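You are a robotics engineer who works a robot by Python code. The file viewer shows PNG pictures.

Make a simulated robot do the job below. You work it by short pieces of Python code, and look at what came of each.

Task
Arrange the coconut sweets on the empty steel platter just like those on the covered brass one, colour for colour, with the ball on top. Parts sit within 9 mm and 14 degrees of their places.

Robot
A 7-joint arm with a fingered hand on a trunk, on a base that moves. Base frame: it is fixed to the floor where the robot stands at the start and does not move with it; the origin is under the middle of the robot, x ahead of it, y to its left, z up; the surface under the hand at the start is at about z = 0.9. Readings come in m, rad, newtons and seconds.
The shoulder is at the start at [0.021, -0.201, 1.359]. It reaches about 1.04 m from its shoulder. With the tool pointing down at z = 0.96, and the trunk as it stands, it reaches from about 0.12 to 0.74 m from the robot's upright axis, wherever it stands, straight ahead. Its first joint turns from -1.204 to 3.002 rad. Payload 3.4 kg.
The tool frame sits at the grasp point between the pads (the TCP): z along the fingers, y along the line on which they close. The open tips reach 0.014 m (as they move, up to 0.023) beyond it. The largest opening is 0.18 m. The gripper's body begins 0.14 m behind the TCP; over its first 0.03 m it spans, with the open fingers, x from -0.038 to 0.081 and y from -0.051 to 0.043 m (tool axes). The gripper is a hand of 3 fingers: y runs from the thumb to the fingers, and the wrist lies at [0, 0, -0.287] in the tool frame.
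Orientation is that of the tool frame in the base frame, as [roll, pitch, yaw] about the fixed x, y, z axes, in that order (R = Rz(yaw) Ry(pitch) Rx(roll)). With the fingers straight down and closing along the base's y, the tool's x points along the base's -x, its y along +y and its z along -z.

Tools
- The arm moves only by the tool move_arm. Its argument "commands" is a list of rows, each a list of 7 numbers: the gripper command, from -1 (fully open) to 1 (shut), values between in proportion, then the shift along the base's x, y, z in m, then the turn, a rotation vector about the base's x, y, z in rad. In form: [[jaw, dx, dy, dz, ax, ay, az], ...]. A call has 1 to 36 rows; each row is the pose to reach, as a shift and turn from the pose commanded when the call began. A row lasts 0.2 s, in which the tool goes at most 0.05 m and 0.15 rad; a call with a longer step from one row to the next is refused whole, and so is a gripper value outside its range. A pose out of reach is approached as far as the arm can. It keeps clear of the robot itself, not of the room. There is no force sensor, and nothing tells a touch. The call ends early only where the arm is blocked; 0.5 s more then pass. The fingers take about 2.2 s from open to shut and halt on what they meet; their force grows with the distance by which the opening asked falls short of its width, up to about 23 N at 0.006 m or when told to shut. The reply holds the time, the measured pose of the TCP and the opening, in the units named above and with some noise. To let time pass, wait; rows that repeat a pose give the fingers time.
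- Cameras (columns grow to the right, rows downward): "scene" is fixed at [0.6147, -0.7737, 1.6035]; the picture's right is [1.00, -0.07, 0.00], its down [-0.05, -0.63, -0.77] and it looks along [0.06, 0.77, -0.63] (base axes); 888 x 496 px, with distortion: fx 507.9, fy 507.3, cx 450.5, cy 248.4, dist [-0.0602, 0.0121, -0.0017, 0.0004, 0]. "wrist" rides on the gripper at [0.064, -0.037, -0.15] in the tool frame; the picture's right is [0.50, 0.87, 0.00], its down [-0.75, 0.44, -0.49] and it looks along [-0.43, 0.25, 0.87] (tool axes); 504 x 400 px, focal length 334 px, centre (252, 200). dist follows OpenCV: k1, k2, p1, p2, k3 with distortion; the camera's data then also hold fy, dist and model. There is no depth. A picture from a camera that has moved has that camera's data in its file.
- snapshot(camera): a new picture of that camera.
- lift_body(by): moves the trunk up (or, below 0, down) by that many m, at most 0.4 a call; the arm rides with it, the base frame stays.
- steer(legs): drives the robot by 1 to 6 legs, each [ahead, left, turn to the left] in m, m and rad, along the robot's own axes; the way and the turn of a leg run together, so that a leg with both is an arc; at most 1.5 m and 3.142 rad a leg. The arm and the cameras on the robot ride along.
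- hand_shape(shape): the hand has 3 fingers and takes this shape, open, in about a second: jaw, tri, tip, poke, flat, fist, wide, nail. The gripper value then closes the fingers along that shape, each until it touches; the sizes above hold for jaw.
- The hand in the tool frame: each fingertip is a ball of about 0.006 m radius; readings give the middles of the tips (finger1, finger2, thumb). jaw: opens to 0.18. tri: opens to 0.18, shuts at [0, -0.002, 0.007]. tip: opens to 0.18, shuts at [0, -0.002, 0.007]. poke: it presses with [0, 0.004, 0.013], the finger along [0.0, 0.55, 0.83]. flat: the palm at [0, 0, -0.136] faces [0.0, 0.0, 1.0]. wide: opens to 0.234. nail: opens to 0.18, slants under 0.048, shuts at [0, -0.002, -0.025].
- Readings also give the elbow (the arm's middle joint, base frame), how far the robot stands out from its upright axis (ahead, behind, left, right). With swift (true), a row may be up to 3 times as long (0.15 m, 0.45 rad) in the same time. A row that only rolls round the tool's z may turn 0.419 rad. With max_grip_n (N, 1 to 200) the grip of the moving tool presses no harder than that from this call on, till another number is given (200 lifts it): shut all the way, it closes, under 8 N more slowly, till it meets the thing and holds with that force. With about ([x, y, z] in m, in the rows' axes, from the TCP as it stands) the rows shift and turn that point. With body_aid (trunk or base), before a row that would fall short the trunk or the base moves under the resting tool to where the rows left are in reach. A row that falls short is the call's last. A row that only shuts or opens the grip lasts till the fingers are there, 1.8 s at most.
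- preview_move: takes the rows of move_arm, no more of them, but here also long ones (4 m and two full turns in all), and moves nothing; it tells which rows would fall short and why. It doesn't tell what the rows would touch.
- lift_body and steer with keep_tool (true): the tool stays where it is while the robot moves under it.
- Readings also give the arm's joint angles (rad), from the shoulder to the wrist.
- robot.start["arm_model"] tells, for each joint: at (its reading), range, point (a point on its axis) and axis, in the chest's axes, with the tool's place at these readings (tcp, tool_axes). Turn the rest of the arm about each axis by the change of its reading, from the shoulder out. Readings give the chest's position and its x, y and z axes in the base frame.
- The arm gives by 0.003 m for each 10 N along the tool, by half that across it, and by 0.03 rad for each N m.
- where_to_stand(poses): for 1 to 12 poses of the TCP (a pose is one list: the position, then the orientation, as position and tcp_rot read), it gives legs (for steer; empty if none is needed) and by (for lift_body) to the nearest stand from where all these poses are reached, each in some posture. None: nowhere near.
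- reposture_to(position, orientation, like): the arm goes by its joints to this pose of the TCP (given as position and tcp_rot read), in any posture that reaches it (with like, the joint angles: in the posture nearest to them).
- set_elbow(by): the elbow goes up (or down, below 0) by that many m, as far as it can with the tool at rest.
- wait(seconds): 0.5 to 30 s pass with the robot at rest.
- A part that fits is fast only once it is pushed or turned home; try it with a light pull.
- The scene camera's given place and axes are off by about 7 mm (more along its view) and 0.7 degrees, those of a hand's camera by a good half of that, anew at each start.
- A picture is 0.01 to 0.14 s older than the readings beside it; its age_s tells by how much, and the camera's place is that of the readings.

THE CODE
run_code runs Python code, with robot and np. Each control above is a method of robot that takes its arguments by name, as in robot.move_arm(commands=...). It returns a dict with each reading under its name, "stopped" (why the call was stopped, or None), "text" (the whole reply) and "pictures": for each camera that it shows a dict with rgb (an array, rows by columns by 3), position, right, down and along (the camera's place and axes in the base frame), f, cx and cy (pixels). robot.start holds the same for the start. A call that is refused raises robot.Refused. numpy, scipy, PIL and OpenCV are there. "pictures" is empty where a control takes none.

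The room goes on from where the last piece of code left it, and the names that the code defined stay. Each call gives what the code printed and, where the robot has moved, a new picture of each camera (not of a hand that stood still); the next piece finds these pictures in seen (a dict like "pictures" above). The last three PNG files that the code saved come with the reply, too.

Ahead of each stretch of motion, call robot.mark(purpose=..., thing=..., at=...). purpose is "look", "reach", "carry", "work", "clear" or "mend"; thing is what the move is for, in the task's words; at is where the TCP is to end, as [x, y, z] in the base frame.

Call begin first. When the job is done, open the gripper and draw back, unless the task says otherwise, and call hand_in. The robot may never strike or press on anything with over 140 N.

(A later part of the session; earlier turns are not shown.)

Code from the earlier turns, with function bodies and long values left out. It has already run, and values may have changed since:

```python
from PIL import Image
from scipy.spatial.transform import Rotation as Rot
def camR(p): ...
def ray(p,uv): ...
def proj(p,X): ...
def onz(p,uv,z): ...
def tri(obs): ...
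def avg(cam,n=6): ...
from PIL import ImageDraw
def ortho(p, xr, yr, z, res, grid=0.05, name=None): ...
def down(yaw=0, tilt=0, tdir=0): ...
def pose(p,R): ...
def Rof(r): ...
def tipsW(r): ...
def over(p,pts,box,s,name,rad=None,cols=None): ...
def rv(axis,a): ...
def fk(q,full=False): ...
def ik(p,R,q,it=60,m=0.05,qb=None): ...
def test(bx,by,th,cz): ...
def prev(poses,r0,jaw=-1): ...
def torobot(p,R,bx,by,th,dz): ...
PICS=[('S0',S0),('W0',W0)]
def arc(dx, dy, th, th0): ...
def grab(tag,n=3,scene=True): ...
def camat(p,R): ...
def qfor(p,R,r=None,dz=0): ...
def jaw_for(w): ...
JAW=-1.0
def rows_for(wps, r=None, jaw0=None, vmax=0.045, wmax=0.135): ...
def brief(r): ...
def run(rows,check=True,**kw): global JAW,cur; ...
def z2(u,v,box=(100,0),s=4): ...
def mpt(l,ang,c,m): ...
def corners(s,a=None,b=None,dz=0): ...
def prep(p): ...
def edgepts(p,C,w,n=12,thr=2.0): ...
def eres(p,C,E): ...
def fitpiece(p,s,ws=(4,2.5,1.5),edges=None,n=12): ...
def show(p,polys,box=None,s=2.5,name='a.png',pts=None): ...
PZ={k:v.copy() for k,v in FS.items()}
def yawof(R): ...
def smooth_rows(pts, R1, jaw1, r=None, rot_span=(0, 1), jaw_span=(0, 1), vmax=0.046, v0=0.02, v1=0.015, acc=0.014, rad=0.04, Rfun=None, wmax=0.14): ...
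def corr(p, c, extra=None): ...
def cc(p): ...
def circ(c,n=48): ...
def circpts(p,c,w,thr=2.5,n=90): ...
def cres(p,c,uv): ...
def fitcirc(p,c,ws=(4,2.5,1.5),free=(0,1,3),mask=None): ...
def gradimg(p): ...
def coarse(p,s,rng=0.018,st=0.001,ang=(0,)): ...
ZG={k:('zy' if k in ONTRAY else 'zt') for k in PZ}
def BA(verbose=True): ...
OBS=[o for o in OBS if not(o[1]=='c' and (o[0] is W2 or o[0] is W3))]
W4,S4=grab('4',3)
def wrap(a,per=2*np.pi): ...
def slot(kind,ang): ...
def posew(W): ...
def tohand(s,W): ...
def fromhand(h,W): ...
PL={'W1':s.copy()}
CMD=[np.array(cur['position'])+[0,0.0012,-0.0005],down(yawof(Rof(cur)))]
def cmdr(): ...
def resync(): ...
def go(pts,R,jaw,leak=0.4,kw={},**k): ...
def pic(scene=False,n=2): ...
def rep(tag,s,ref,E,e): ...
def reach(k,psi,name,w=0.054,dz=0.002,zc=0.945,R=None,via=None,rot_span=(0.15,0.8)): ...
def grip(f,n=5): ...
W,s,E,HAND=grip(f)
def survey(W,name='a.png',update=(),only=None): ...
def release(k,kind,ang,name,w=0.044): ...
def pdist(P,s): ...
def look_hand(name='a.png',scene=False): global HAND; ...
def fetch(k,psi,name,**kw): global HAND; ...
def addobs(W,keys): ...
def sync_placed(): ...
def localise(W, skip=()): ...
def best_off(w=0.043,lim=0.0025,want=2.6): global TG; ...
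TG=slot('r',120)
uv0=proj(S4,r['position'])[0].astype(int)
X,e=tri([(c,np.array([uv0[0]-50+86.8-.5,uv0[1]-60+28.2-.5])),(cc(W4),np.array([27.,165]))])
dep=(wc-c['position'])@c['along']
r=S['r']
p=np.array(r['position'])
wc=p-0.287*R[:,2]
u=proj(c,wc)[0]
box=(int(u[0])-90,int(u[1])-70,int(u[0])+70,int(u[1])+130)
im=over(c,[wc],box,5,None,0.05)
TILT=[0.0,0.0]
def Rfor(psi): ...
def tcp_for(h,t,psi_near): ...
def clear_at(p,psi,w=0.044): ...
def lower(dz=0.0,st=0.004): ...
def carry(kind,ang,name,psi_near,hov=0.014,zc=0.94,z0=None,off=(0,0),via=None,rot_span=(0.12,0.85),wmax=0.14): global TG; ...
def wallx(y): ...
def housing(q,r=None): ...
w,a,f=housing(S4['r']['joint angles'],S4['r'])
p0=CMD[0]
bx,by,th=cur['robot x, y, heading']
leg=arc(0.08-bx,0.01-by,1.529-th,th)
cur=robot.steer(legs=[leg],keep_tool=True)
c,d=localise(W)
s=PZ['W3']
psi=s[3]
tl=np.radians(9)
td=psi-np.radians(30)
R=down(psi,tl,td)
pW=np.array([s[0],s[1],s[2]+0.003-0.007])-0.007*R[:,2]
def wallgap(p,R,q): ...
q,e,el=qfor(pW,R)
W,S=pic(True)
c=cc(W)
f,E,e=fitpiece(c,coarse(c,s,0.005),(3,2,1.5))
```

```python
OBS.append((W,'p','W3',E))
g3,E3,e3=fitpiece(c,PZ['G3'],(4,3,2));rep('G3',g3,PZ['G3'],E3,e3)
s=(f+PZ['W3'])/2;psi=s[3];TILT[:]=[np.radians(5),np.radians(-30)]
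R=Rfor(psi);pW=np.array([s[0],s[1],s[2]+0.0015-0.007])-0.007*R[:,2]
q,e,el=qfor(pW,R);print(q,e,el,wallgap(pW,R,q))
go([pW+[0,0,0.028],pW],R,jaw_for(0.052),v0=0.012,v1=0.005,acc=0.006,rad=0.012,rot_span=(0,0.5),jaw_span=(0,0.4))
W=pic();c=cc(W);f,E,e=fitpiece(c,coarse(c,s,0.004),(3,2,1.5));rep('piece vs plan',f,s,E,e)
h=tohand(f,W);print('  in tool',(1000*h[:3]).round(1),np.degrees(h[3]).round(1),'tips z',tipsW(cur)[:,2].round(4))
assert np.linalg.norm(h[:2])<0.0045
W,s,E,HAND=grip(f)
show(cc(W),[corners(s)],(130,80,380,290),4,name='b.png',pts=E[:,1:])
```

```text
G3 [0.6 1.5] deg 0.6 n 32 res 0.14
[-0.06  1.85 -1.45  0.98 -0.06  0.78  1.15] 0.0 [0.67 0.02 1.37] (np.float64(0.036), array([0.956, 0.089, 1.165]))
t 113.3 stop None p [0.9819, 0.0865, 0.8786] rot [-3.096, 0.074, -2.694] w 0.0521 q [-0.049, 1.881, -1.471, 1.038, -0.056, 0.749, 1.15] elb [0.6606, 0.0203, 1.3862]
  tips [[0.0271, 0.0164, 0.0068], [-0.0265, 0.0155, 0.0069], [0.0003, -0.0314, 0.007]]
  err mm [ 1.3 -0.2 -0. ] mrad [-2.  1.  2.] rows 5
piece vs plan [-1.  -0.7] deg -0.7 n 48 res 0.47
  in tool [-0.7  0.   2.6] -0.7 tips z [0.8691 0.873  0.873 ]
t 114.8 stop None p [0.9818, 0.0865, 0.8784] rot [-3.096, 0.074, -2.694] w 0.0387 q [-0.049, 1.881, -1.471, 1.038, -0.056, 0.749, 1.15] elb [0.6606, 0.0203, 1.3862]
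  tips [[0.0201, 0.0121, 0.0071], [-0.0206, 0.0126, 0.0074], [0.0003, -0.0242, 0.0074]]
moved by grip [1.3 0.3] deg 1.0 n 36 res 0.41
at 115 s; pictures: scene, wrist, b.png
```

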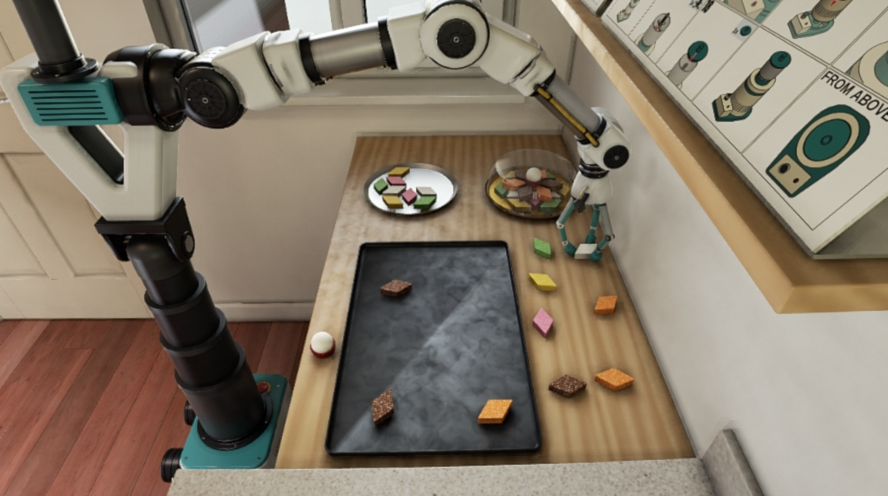

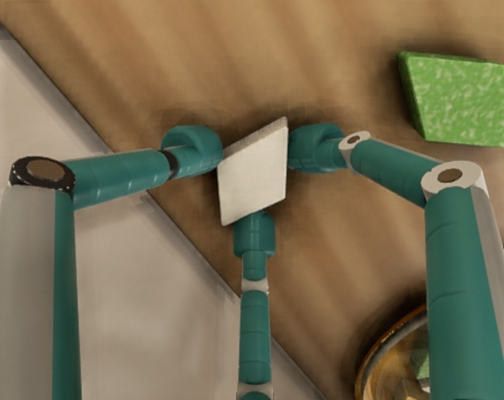

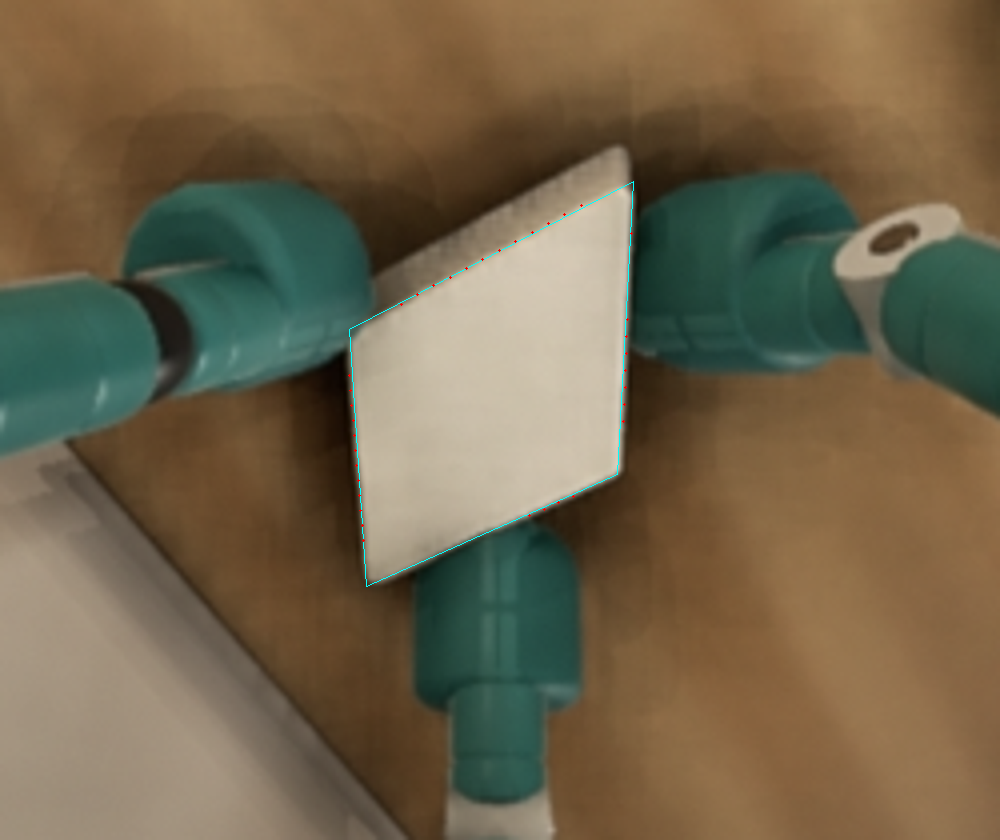

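```python
def smooth_rows(pts,R1,jaw1,r=None,rot_span=(0,1),jaw_span=(0,1),vmax=0.046,v0=0.02,v1=0.015,acc=0.014,rad=0.04,wmax=0.14,turn=None):
    r=r or cur;p0=np.array(r['position']);R0=Rof(r)
    P=[p0]+[np.array(p,float) for p in pts];D=[P[0]]
    for i in range(1,len(P)-1):
        a=P[i]-P[i-1];b=P[i+1]-P[i];la=np.linalg.norm(a);lb=np.linalg.norm(b)
        ra=min(rad,la*.5);rb=min(rad,lb*.5);A=P[i]-a/la*ra;B=P[i]+b/lb*rb
        for t in np.linspace(0,1,12): D.append((1-t)**2*A+2*t*(1-t)*P[i]+t*t*B)
    D.append(P[-1]);D=np.array(D);S=np.r_[0,np.cumsum(np.linalg.norm(np.diff(D,axis=0),axis=1))];L=S[-1]
    tz=turn or 0.0
    d=Rot.from_matrix(rv([0,0,1],-tz)@R1@R0.T).as_rotvec();tot=np.linalg.norm(d+[0,0,tz])
    ramp=lambda s,sp:float(np.clip((s/L-sp[0])/(sp[1]-sp[0]),0,1))
    ss=np.linspace(0,L,800)
    v=np.minimum(vmax,np.minimum(np.sqrt(v0**2+2*acc*ss),np.sqrt(v1**2+2*acc*(L-ss))))
    if tot>1e-3:
        vr=wmax*(rot_span[1]-rot_span[0])*L/tot
        v=np.where((ss/L>=rot_span[0]-.005)&(ss/L<=rot_span[1]+.005),np.minimum(v,vr),v)
    T=np.r_[0,np.cumsum(np.diff(ss)/v[1:])];n=int(np.ceil(T[-1]));rows=[]
    for k in range(1,n+1):
        s=np.interp(T[-1]*k/n,T,ss);p=np.array([np.interp(s,S,D[:,i]) for i in range(3)]);f=ramp(s,rot_span)
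        w=Rot.from_matrix(rv([0,0,1],tz*f)@Rot.from_rotvec(d*f).as_matrix()).as_rotvec()
        rows.append([float(JAW+(jaw1-JAW)*ramp(s,jaw_span)),*map(float,p-p0),*map(float,w)])
    return rows
TG=slot('s',90);p,psi=tcp_for(HAND,TG,np.radians(264.7));print(p,np.degrees(psi),clear_at(p,psi))
p0=CMD[0];turn=psi-yawof(CMD[1])
pts=[p0+[-0.004,0,0.04],(0.77,0.15,0.935),np.r_[p[:2],0.935],p+[0,0,0.014]]
k=dict(v0=0.009,v1=0.009,acc=0.012,rad=0.025,rot_span=(0.065,0.955),wmax=0.148,turn=turn)
rows=smooth_rows(pts,Rfor(psi),1,r=cmdr(),**k);print(len(rows),np.degrees(turn));print(robot.preview_move(commands=rows[:36])['text'])
print(np.round(rows,3)[[0,1,2,3,4,5,-6,-5,-4,-3,-2,-1]])
```

```text
[0.59266889 0.42798723 0.88482977] 264.41872355765435 [(22.4, 22.5), (25.0, 25.0), (1.0, -0.4)]
32 238.94643073439042
would fall short: row 24, 25, 26, 27, 28, 29, 30, 31, 32 (row 24: joint 2, 7 at its end (1 is at the shoulder); short by 0.007 m and 1.658 rad; another posture of the arm reaches the last pose; with body_aid the robot looks for a place from which the rows are in reach)
fingertips at the last pose, as now bent (base frame): [[0.606, 0.446, 0.89], [0.603, 0.405, 0.893], [0.568, 0.43, 0.893]]
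[[ 1.000e+00 -2.000e-03  0.000e+00  1.500e-02  0.000e+00  0.000e+00
   0.000e+00]
 [ 1.000e+00 -1.100e-02  2.000e-03  3.700e-02  0.000e+00 -0.000e+00
   2.000e-03]
 [ 1.000e+00 -2.800e-02  7.000e-03  4.200e-02  0.000e+00 -0.000e+00
   1.490e-01]
 [ 1.000e+00 -4.600e-02  1.300e-02  4.300e-02  0.000e+00 -0.000e+00
   2.960e-01]
 [ 1.000e+00 -6.400e-02  1.800e-02  4.500e-02  0.000e+00 -0.000e+00
   4.430e-01]
 [ 1.000e+00 -8.200e-02  2.400e-02  4.600e-02  0.000e+00  0.000e+00
   5.890e-01]
 [ 1.000e+00 -3.540e-01  2.880e-01  5.600e-02  0.000e+00 -1.000e-03
  -2.612e+00]
 [ 1.000e+00 -3.640e-01  3.040e-01  5.600e-02  0.000e+00 -1.000e-03
  -2.466e+00]
 [ 1.000e+00 -3.750e-01  3.200e-01  5.600e-02  0.000e+00 -1.000e-03
  -2.319e+00]
 [ 1.000e+00 -3.840e-01  3.350e-01  5.300e-02  0.000e+00 -1.000e-03
  -2.172e+00]
 [ 1.000e+00 -3.880e-01  3.410e-01  3.500e-02  0.000e+00 -1.000e-03
  -2.113e+00]
 [ 1.000e+00 -3.880e-01  3.410e-01  2.000e-02  0.000e+00 -1.000e-03
  -2.113e+00]]
at 115 s; pictures: scene, wrist
```

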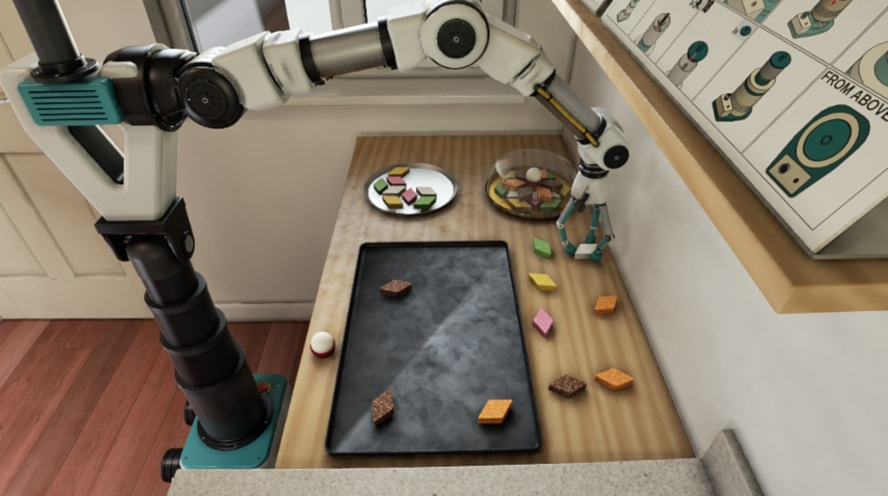

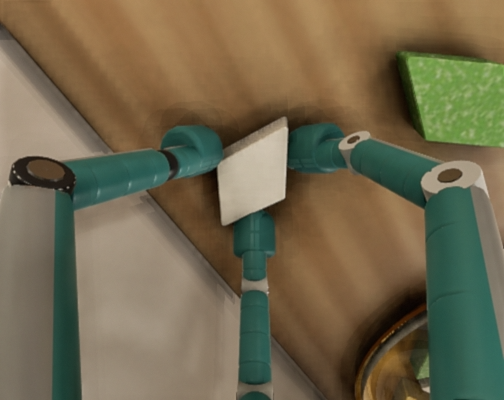

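```python
_sr=smooth_rows
def smooth_rows(*a,**k):
    rows=_sr(*a,**k);last=np.zeros(3)
    for r in rows:
        w=np.array(r[4:]);n=np.linalg.norm(w)
        if n>1:
            w2=w*(1-2*np.pi/n)
            if np.linalg.norm(w2-last)<np.linalg.norm(w-last): w=w2
        r[4:]=list(map(float,w));last=w
    return rows
rows=smooth_rows(pts,Rfor(psi),1,r=cmdr(),**k);print(len(rows));print(robot.preview_move(commands=rows)['text']);print(np.round(rows[-1],3))
```

```text
32
every row is in reach
fingertips at the last pose, as now bent (base frame): [[0.606, 0.446, 0.89], [0.603, 0.405, 0.893], [0.568, 0.43, 0.893]]
[ 1.00e+00 -3.88e-01  3.41e-01  2.00e-02 -0.00e+00  1.00e-03  4.17e+00]
at 115 s; pictures: scene, wrist
```

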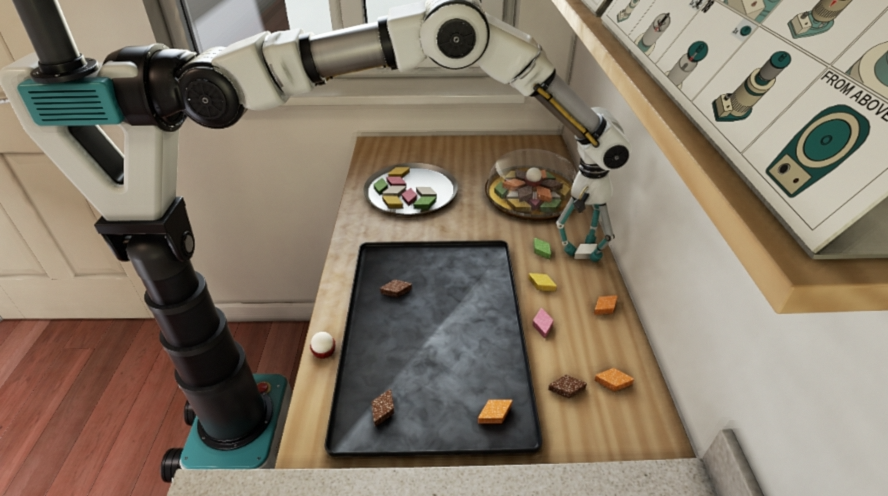

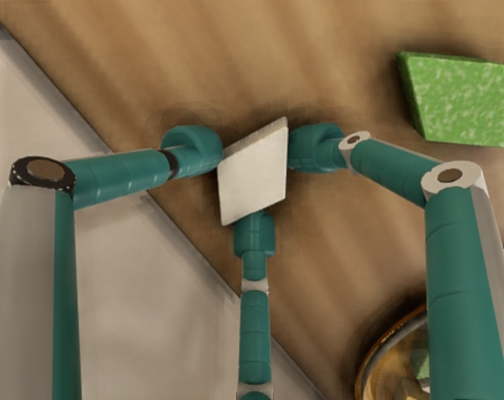

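```python
robot.mark(purpose='carry',thing='white sweet',at=list(map(float,p)))
pts[-1]=pts[-1]+[0.0015,0,0.001];pts[-2]=pts[-2]+[0.0015,0,0]
go(pts,Rfor(psi),1,**k)
W=look_hand()
```

```text
t 121.7 stop None p [0.5942, 0.4277, 0.901] rot [-3.1, 0.075, 1.477] w 0.0382 q [0.459, 1.264, -0.447, 1.531, -1.803, 1.644, -1.426] elb [0.6543, 0.0925, 1.1943]
  tips [[0.0199, 0.0105, 0.0075], [-0.0224, 0.0115, 0.0069], [0.0003, -0.0242, 0.0074]]
  err mm [ 0.  -0.3  1.2] mrad [ 0. -2.  2.] rows 32
slip in hand [-1.3 -0.5] deg 0.2 n 39 res 0.27
held vs slot [ 0.1  0.  15.5] 0.3 rim shift [-0.   1.1]
tip gaps [(22.0, 21.8), (24.4, 24.2), (1.4, -0.8)]
at 122 s; pictures: scene, wrist, a.png
```

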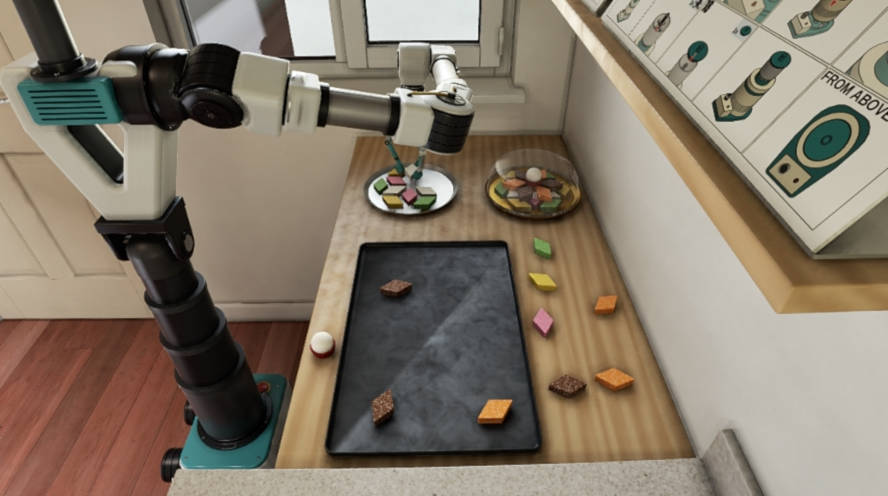

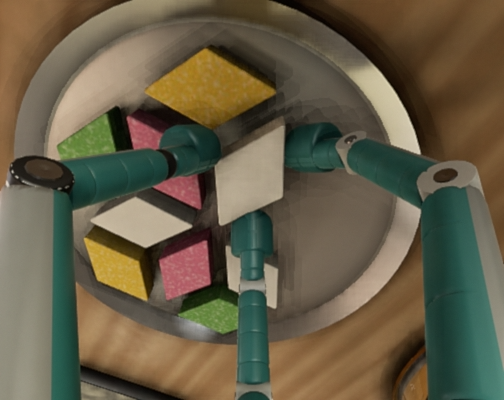

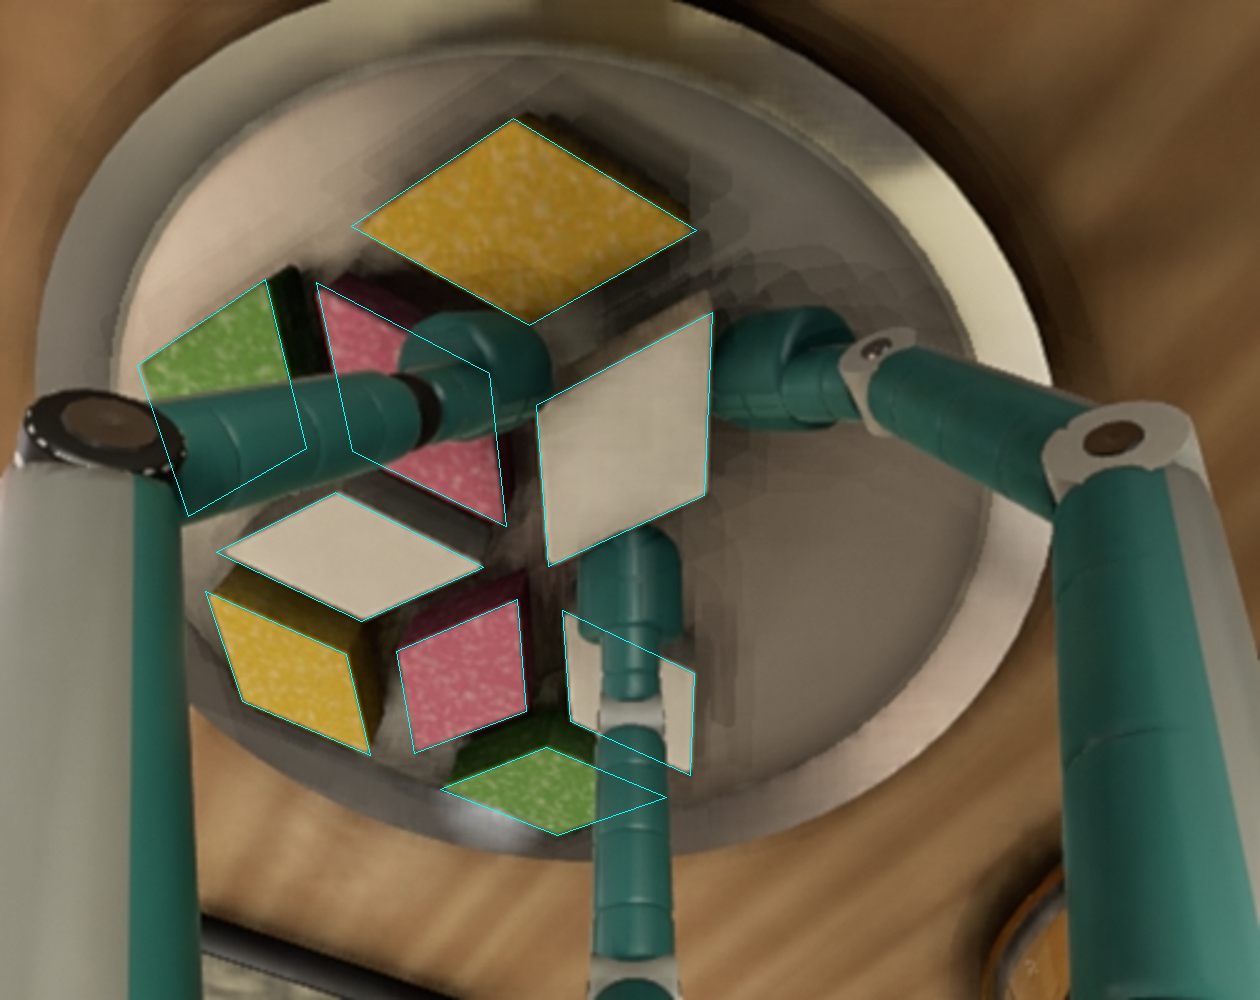

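```python
addobs(W,['W2','P1','Y2','Y1','P3','G2'])
best_off(w=0.0435,lim=0.002)
lower(-0.0007,st=0.0035)
W=look_hand(None)
W=release('W3','s',90,'white sweet',w=0.0435)
addobs(W,['W2','P1','Y2','Y1','P3','G2','W3'])
x,idx,sd=BA();sync_placed()
```

```text
aim off 1.0 -1.5 gaps [[23.6, 23.5], [24.7, 24.5], [3.2, 1.0]]
t 123.0 stop None p [0.5946, 0.426, 0.8844] rot [-3.099, 0.075, 1.47] w 0.0382 q [0.436, 1.258, -0.456, 1.517, -1.808, 1.611, -1.428] elb [0.6528, 0.092, 1.1904]
  tips [[0.0199, 0.0105, 0.0075], [-0.0224, 0.0115, 0.0069], [0.0003, -0.0242, 0.0074]]
  err mm [-0.4 -1.   0.3] mrad [ 0. -1. -2.] rows 3
slip in hand [0. 0.] deg 0.1 n 38 res 0.3
held vs slot [0.7 0.6 0.1] -0.1 rim shift [-0.  1.]
tip gaps [(23.7, 23.6), (24.6, 24.4), (3.2, 0.9)]
t 123.7 stop None p [0.5946, 0.426, 0.8846] rot [-3.099, 0.075, 1.47] w 0.0413 q [0.436, 1.258, -0.454, 1.517, -1.808, 1.611, -1.428] elb [0.6528, 0.092, 1.1904]
  tips [[0.0222, 0.0128, 0.0076], [-0.0232, 0.0135, 0.007], [-0.0002, -0.0283, 0.0068]]
W1 off slot [ 2.1 -3. ] 0.9deg (moved 0.2)
P1 off slot [ 1.1 -0. ] -0.2deg (moved 0.1)
W2 off slot [ 0.5 -0.8] -1.0deg (moved 0.3)
P3 off slot [-0.4 -1.1] 1.2deg (moved 1.0)
G1 off slot [1.3 0.6] 0.2deg (moved 0.6)
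Y2 off slot [ 0.5 -2.6] -0.2deg (moved 0.5)
G2 off slot [ 1.4 -3.6] 1.5deg (moved 0.6)
Y1 off slot [2.6 1.3] 0.6deg (moved 0.3)
W3 off slot [ 1.6 -0.8] -0.4deg (moved 0.8)
sc [-4.0, 2.5, -4.0, 0.9, 1.5, -1.0] +- [1.1, 1.5, 1.0, 1.2, 1.0, 0.7]
wr [-1.1, 2.0, -2.2, 8.0, 3.8, -1.1] +- [0.2, 0.6, 1.0, 0.6, 0.6, 0.8]
ab [34.4, 19.9] +- [0.1, 0.1]
mod [908.0, 342.5, -37.8, 46.4, 81.3, 47.0, 14.8, 880.3] +- [0.5, 0.6, 2.3, 0.4, 0.3, 0.3, 0.7, 1.4]
zp [882.9] +- [1.2]
zt [877.2] +- [1.2]
zy [881.7] +- [1.2]
rim [587.7, 379.0, 877.9, 124.7] +- [0.1, 0.1, 1.2, 0.2]
flat [588.0, 378.4, 866.9, 113.1] +- [0.2, 0.3, 1.3, 0.4]
pics [[0.2, -0.3, 0.5, 1.4, 0.0, -2.5], [-0.6, -0.1, 0.0, 0.1, -0.7, -0.0], [-1.1, 0.0, -0.1, -0.2, -0.8, -0.4], [0.0, -0.1, -0.0, 0.2, 0.1, 0.0], [0.0, 0.5, -0.7, -1.0, -1.4, 0.3], [0.0, 0.5, 0.5, -0.1, -0.5, -0.2]]
res [('G2p', 0.22), ('Y1', 0.13), ('rim', 0.15), ('P3p', 0.54), ('G1p', 0.22), ('Y1p', 0.29), ('W3', 0.27), ('rim', 0.38), ('W2p', 0.31), ('P1p', 0.18), ('Y2p', 0.12), ('Y1p', 0.23), ('P3p', 0.32), ('G2p', 0.22), ('rim', 0.24), ('W2p', 0.36), ('P1p', 0.2), ('Y2p', 0.16), ('Y1p', 0.14), ('P3p', 0.37), ('G2p', 0.12), ('W3p', 0.14), ('W', 0.83), ('S', 0.7), ('', 1.58)]
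{'W1': ([1.9, -2.6], 0.7), 'P1': ([1.1, 0.3], -0.6), 'W2': ([0.4, -0.9], -1.0), 'P3': ([-0.3, -0.7], 1.1), 'G1': ([1.7, 0.6], 0.5), 'Y2': ([0.7, -2.1], 0.1), 'G2': ([1.6, -2.7], 1.8), 'Y1': ([2.5, 1.3], 0.7), 'W3': ([1.4, -0.6], -0.3)}
at 124 s; pictures: scene, wrist, a.png
```

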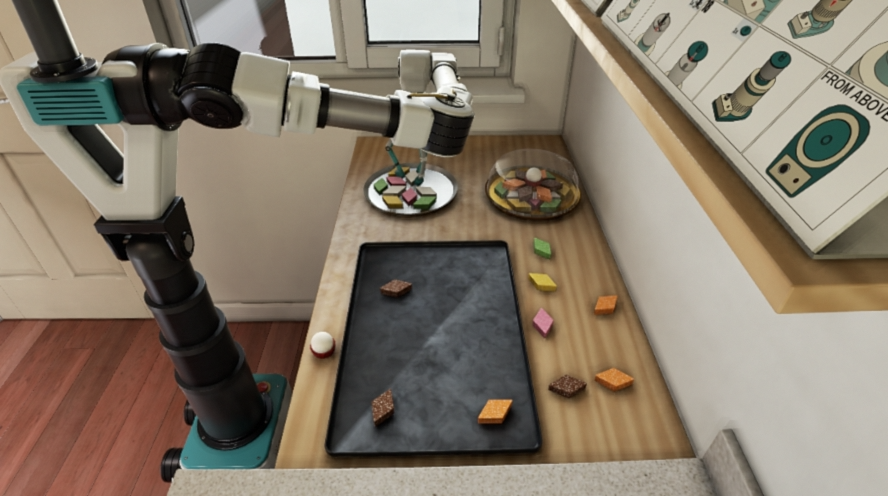

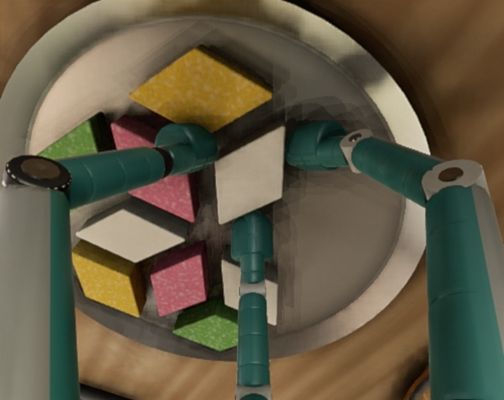

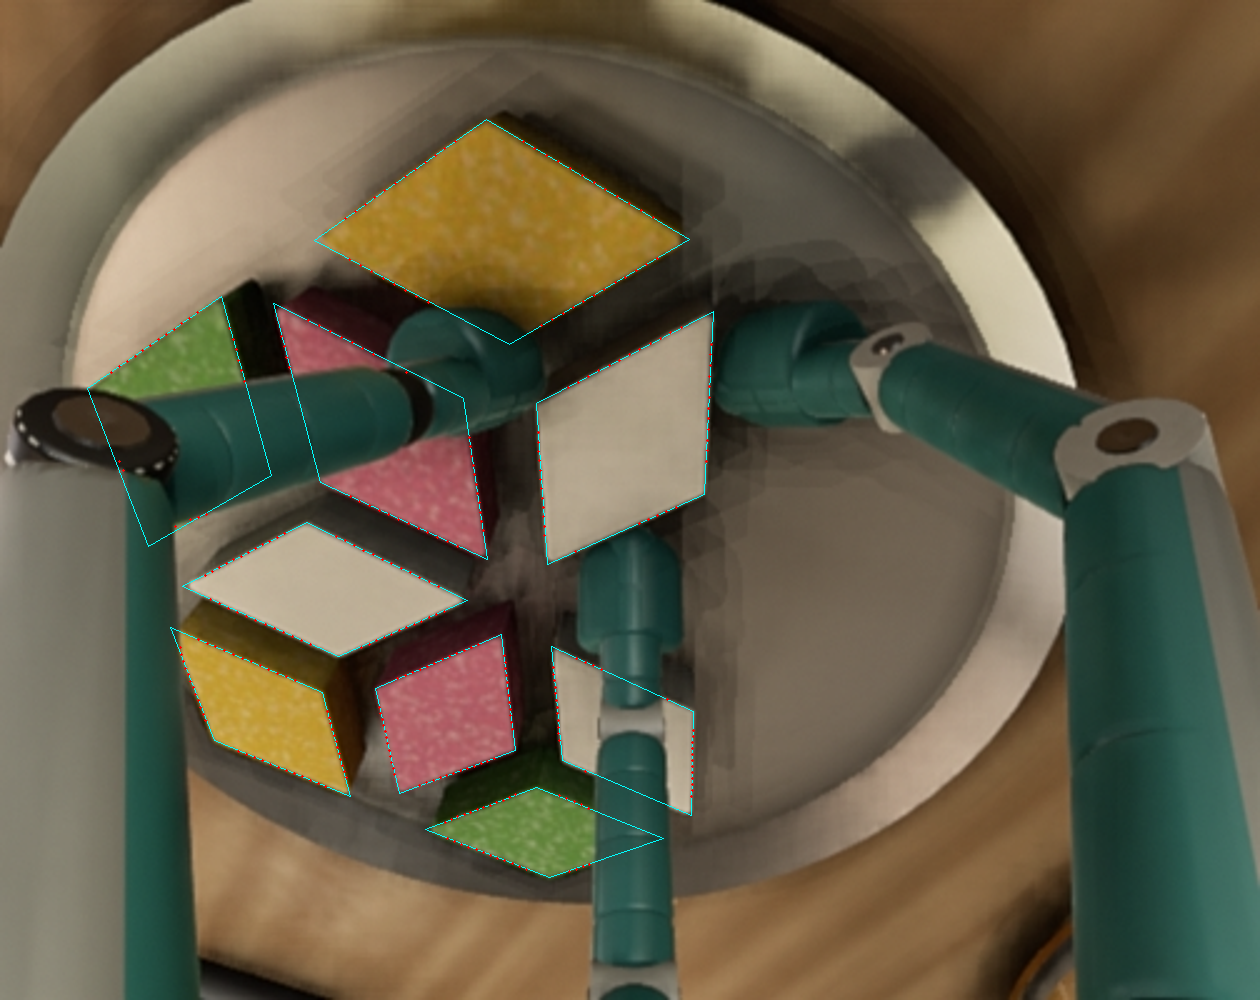

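```python
def prevz(seq):
    # seq of (position, yaw in degrees unwrapped); vertical tool
    p0=CMD[0];y0=yawof(CMD[1]);y0=YAWREF+wrap(y0-YAWREF)
    rows=[[JAW,*map(float,np.array(p)-p0),0,0,float(np.radians(y)-y0)] for p,y in seq]
    return robot.preview_move(commands=rows)['text'].split('\n')[0]
YAWREF=np.radians(264)
a=PZ['P2'][:3];t=slot('s',30)[:3];up=np.array([0,0,.05])
for y1,y2 in[(204.8,324.7),(84.8,204.7)]:
    print(y1,y2,prevz([(CMD[0]+up,264.3),((0.72,0.15,0.935),(264+y1)/2),(a+up,y1),(a,y1),(a+up,y1),((0.72,0.15,0.935),(y1+y2)/2),(t+up,y2),(t,y2)]))
```

```text
204.8 324.7 every row is in reach
84.8 204.7 every row is in reach
at 124 s; pictures: scene, wrist
```

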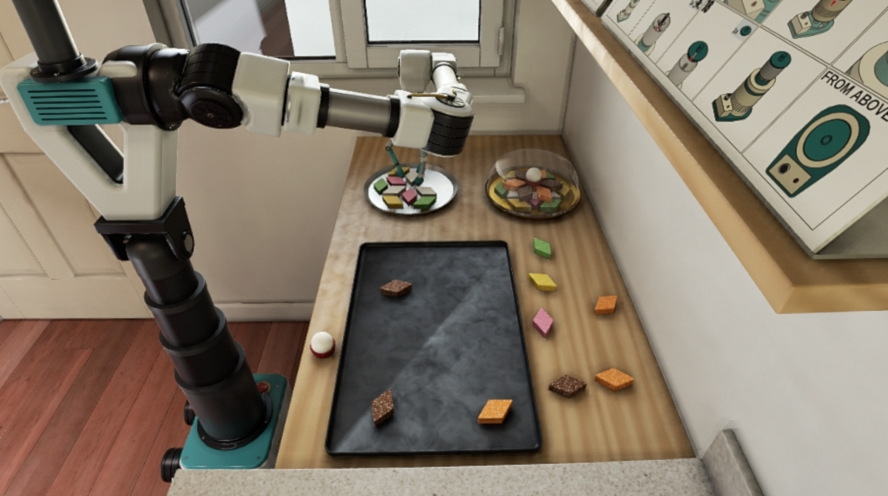

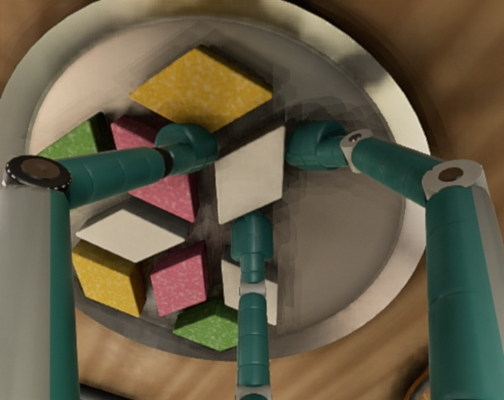

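```python
def reach(k,psi,name,w=0.054,dz=0.002,zc=0.945,z1=None,via=None,rot_span=(0.12,0.85),turn=None):
    s=PZ[k];R=Rfor(psi)
    p=np.array([s[0],s[1],s[2]+dz-0.007])-0.007*R[:,2]
    robot.mark(purpose='reach',thing=name,at=list(map(float,p)))
    p0=CMD[0];pts=[np.r_[p0[:2],zc]]+(via or [])+[np.r_[p[:2],z1 or min(zc,0.94)],p]
    go(pts,R,jaw_for(w),v0=0.008,v1=0.006,acc=0.011,rad=0.025,rot_span=rot_span,jaw_span=(0.2,0.7),turn=turn,wmax=0.146)
    W=pic();c=cc(W);f,E,e=fitpiece(c,coarse(c,s,0.004),(3,2,1.5));rep('piece vs plan',f,s,E,e)
    h=tohand(f,W);print('  in tool',(1000*h[:3]).round(1),np.degrees(h[3]).round(1))
    return W,f,E,h
ZP=0.8828
for v in PL.values(): v[2]=ZP
TILT[:]=[0,0]
psi=PZ['P2'][3]
fetch('P2',psi,'pink sweet',dz=0.002,w=0.052,zc=0.94,z1=0.922,turn=psi-np.radians(264.3))
W=carry('s',30,'pink sweet',np.radians(204.7),z0=0.922,zc=0.935,off=(0.001,0))
```

```text
t 130.7 stop None p [0.8393, -0.1213, 0.8773] rot [-3.14, 0.0, -1.661] w 0.0512 q [0.686, 2.218, -2.204, 1.503, -0.243, 0.569, -0.119] elb [0.6035, -0.1337, 1.4513]
  tips [[0.0277, 0.0155, 0.0065], [-0.0279, 0.0161, 0.0073], [-0.0006, -0.0323, 0.0071]]
  err mm [ 1.2  0.5 -1.9] mrad [-0. -2. -0.] rows 29
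piece vs plan [-0.8  1.4] deg -0.2 n 48 res 0.14
  in tool [-0.9  0.1  2.1] -0.2
t 132.0 stop None p [0.8394, -0.1212, 0.8773] rot [-3.14, 0.0, -1.661] w 0.0377 q [0.686, 2.217, -2.204, 1.503, -0.243, 0.569, -0.119] elb [0.6035, -0.1337, 1.4513]
  tips [[0.0196, 0.0126, 0.0067], [-0.0213, 0.0128, 0.0071], [-0.0001, -0.025, 0.0069]]
moved by grip [0.5 1.1] deg 1.2 n 39 res 0.23
target [0.6334 0.3992 0.8849] psi 203.8
t 137.7 stop None p [0.6339, 0.4001, 0.8985] rot [-3.141, 0.003, 0.414] w 0.0363 q [-0.527, 1.976, -0.147, 1.616, -1.161, 0.876, -0.475] elb [0.6454, 0.117, 1.4075]
  tips [[0.0199, 0.011, 0.0076], [-0.0203, 0.012, 0.0076], [-0.0002, -0.0256, 0.0077]]
  err mm [ 0.5  0.9 -0.4] mrad [-1.  3. -1.] rows 22
slip in hand [-0.6  1.4] deg 1.2 n 39 res 0.16
held vs slot [ 0.5  1.8 13.8] 1.0 rim shift [-0.2  0.1]
tip gaps [(28.2, 30.7), (5.6, 1.9), (4.8, 3.7)]
at 138 s; pictures: scene, wrist, b.png, a.png
```

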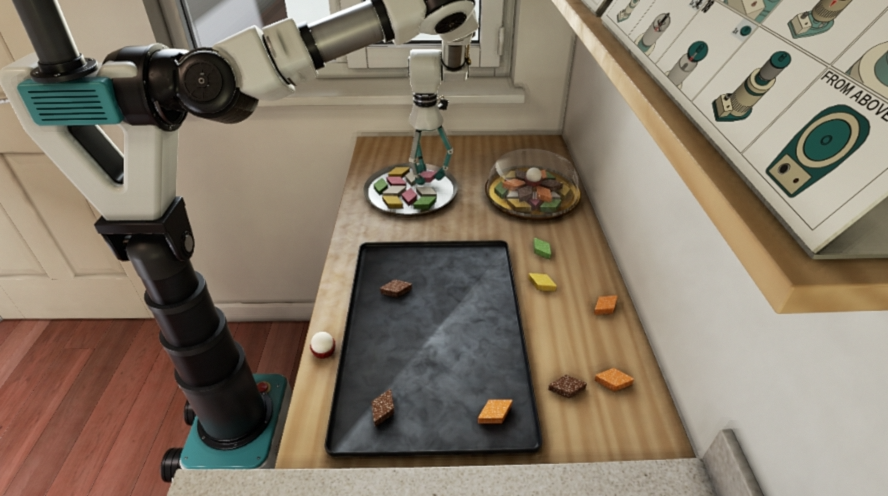

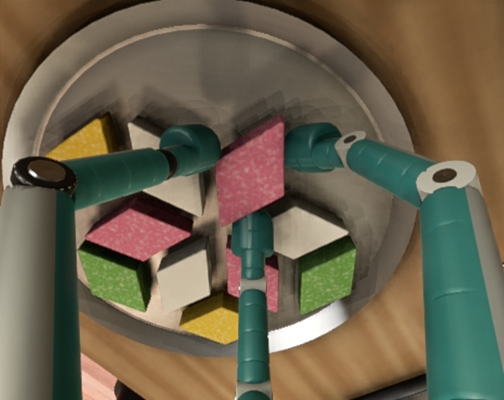

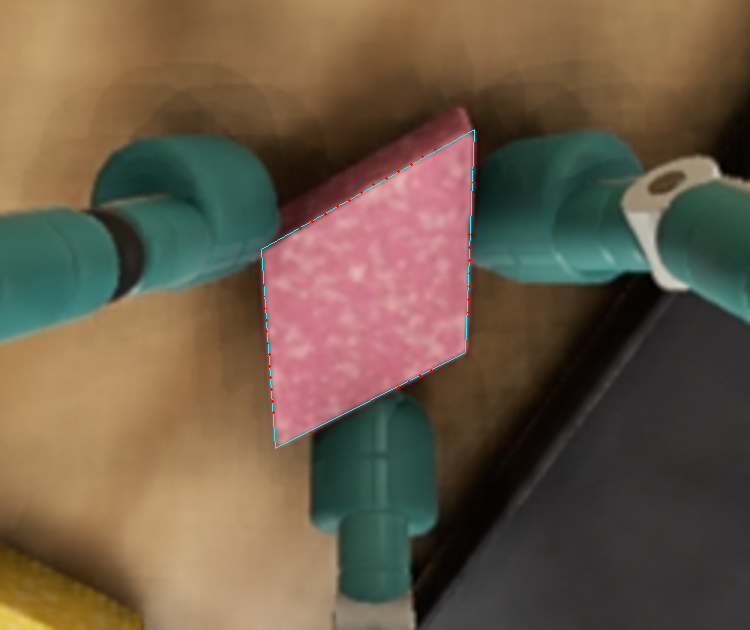

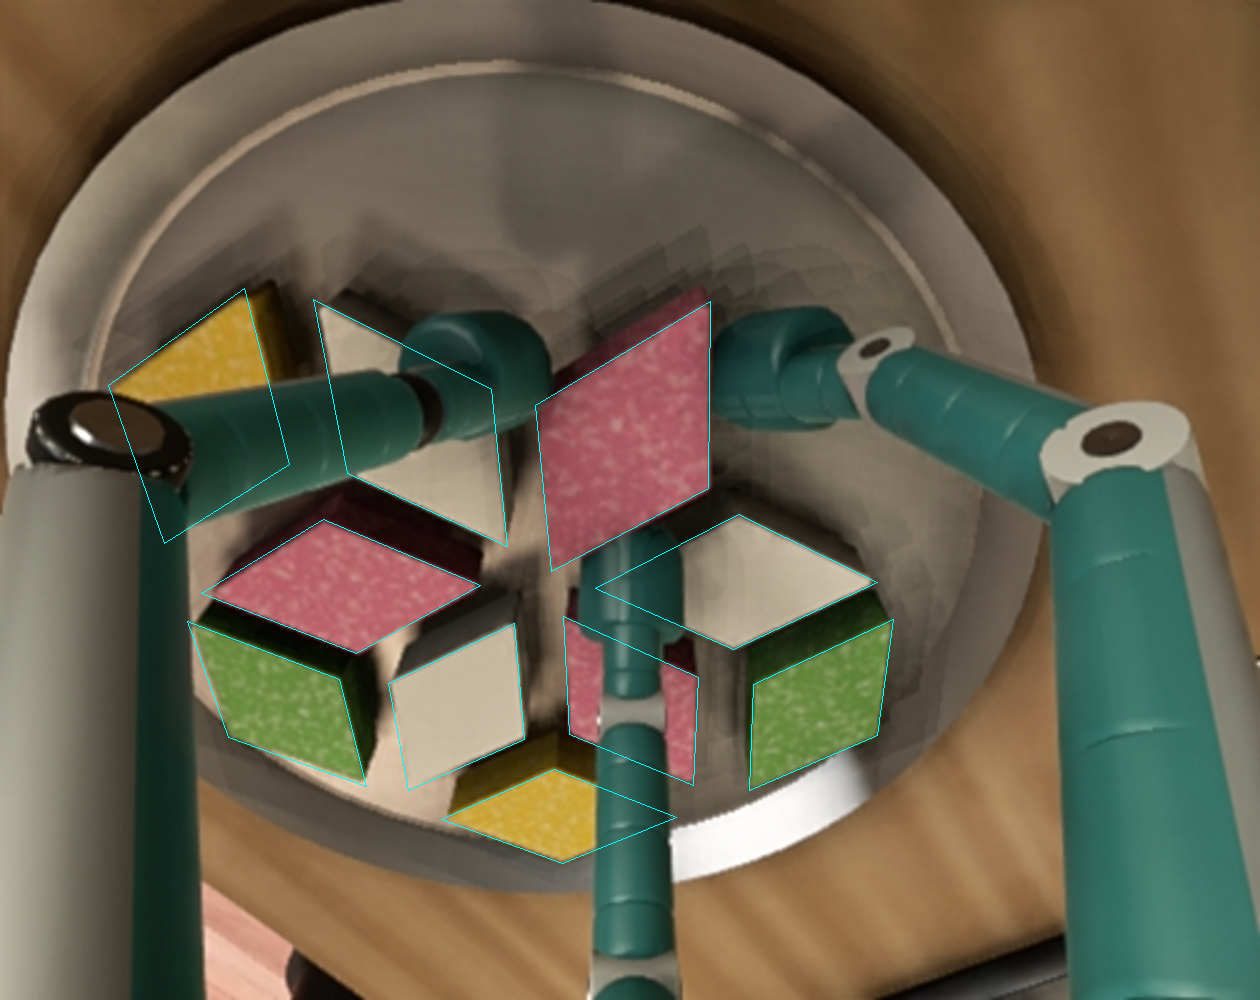

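```python
TG=slot('s',30);TG[:2]+=[0.001,0.0012]
lower(-0.0005,st=0.0035)
W=look_hand(None)
W=release('P2','s',30,'pink sweet',w=0.0425)
```

```text
t 138.8 stop None p [0.6325, 0.3993, 0.8837] rot [3.141, 0.005, 0.397] w 0.0363 q [-0.586, 1.974, -0.119, 1.606, -1.161, 0.848, -0.457] elb [0.6463, 0.1242, 1.4021]
  tips [[0.0199, 0.011, 0.0076], [-0.0203, 0.012, 0.0076], [-0.0002, -0.0256, 0.0077]]
  err mm [-1.4  0.4 -0.7] mrad [-2.  4.  2.] rows 3
slip in hand [0.1 0. ] deg -0.1 n 39 res 0.19
held vs slot [0.4 0.8 0.1] -0.1 rim shift [ 1.2 -0.1]
tip gaps [(29.2, 31.6), (6.7, 3.0), (4.5, 3.6)]
t 139.9 stop None p [0.6328, 0.3992, 0.8841] rot [3.141, 0.005, 0.397] w 0.0421 q [-0.585, 1.972, -0.12, 1.604, -1.161, 0.848, -0.459] elb [0.6463, 0.1242, 1.4021]
  tips [[0.0243, 0.0138, 0.0056], [-0.024, 0.0135, 0.0078], [0.0004, -0.0283, 0.0078]]
W1 off slot [ 2.2 -2.9] 1.0deg (moved 0.5)
P1 off slot [1.  0.4] -0.6deg (moved 0.2)
W2 off slot [ 0.6 -0.3] -0.8deg (moved 0.7)
P3 off slot [-0.5 -0.7] 1.4deg (moved 0.2)
G1 off slot [1.8 1. ] 0.1deg (moved 0.5)
Y2 off slot [ 0.4 -1.7] 0.2deg (moved 0.6)
G2 off slot [ 1.5 -2.9] 2.0deg (moved 0.3)
Y1 off slot [2.5 1.3] 0.6deg (moved 0.1)
W3 off slot [ 1.3 -0.6] -0.6deg (moved 0.1)
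P2 off slot [2.  2.1] -0.3deg (moved 0.9)
at 140 s; pictures: scene, wrist, a.png
```

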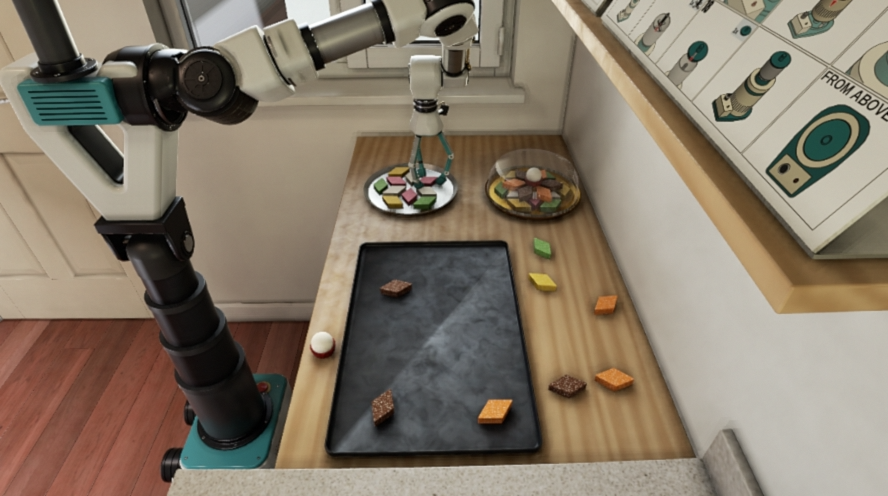

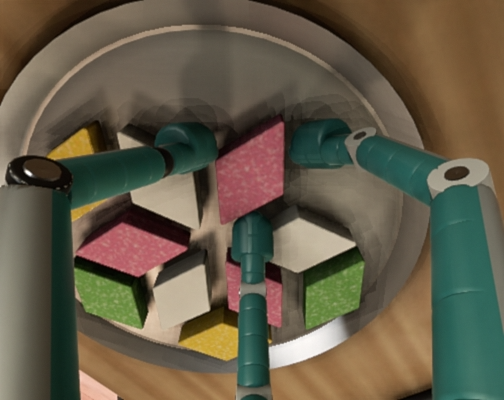

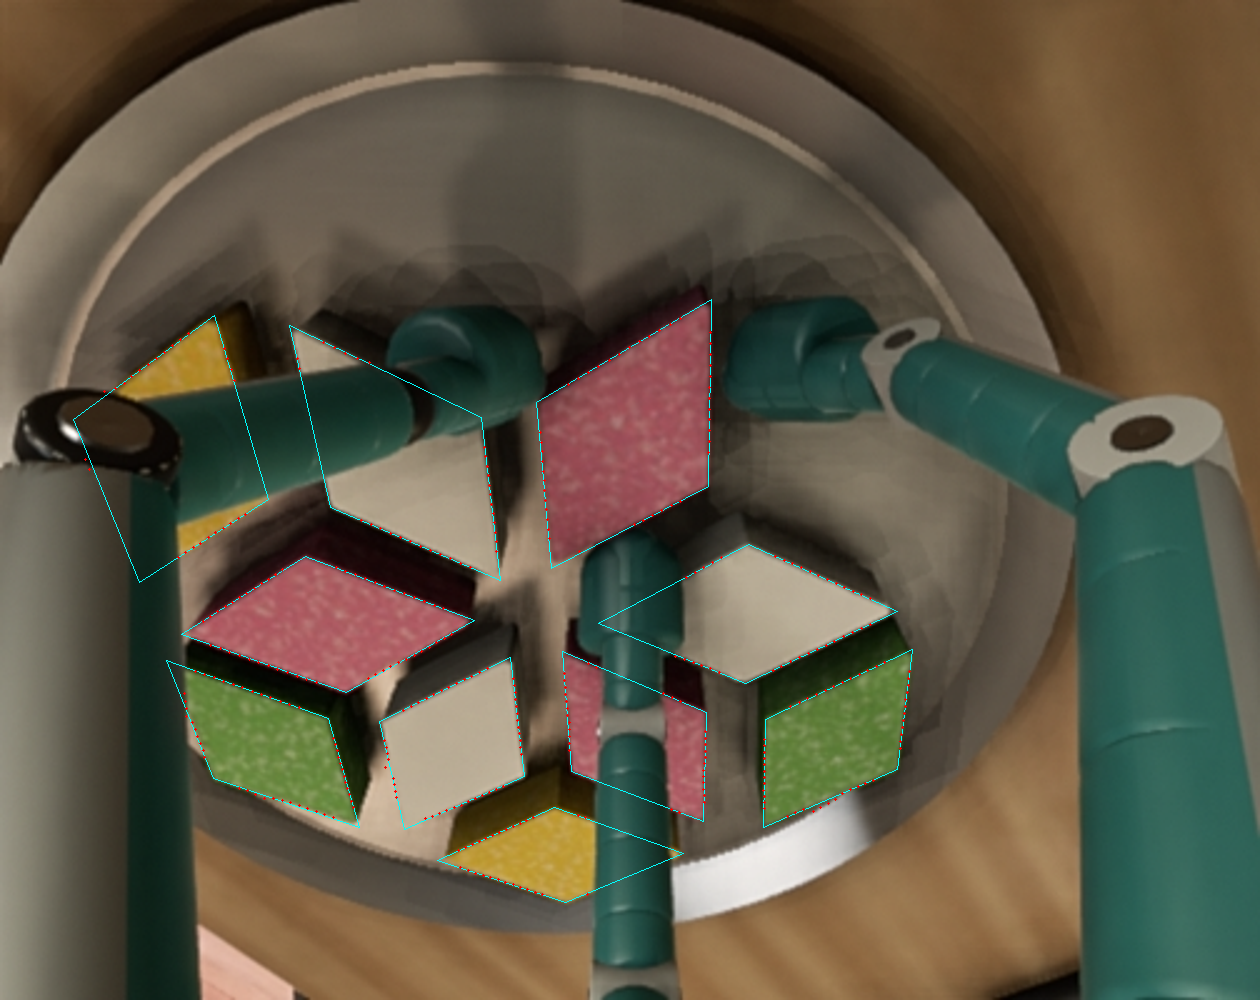

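```python
addobs(W,['W1','P3','G2','W3','P2'])
VIA=(0.755,0.165,0.93)
PZ['G3'][:2]+=[0.0003,0.0008]
fetch('G3',PZ['G3'][3]+np.radians(60),'green sweet',dz=0.002,w=0.054,zc=0.935,z1=0.922,via=[VIA])
W=carry('r',60,'green sweet',np.radians(204.7),z0=0.922,zc=0.935,via=[VIA],off=(0.001,0.001))
```

```text
t 144.0 stop None p [0.8848, 0.1053, 0.8795] rot [-3.137, 0.001, -0.154] w 0.0533 q [0.513, 1.977, -1.63, 1.293, -0.654, 0.778, -0.99] elb [0.6487, -0.0512, 1.4057]
  tips [[0.0287, 0.0167, 0.0068], [-0.0291, 0.0166, 0.0076], [-0.0004, -0.0336, 0.0085]]
  err mm [ 0.3 -0.3  0.3] mrad [5. 0. 2.] rows 14
piece vs plan [-0.3 -1.7] deg 0.4 n 48 res 0.2
  in tool [-1.1  1.3  3.4] -59.8
t 145.2 stop None p [0.8848, 0.1054, 0.8794] rot [-3.137, 0.001, -0.154] w 0.0349 q [0.513, 1.977, -1.63, 1.293, -0.654, 0.778, -0.99] elb [0.6487, -0.0512, 1.4057]
  tips [[0.0199, 0.011, 0.0064], [-0.0234, 0.0124, 0.0063], [0.0005, -0.0191, 0.0057]]
moved by grip [-2.9 -2.5] deg 5.5 n 33 res 0.08
target [0.6379 0.4519 0.8861] psi 198.9
t 149.3 stop None p [0.6385, 0.4534, 0.9017] rot [-3.139, 0.0, 0.327] w 0.0347 q [-0.757, 2.046, 0.059, 1.47, -1.051, 0.894, -0.449] elb [0.6352, 0.1603, 1.4015]
  tips [[0.021, 0.0122, 0.0066], [-0.0227, 0.0127, 0.007], [0.0003, -0.02, 0.0069]]
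  err mm [0.6 1.5 1.6] mrad [ 2.  1. -3.] rows 14
slip in hand [ 0.7 -0.6] deg -0.2 n 34 res 0.2
held vs slot [ 2.6  1.4 17. ] -0.5 rim shift [ 0.5 -0.1]
tip gaps [(26.4, 26.1), (4.1, 2.3), (30.1, 31.2)]
at 149 s; pictures: scene, wrist, b.png, a.png
```

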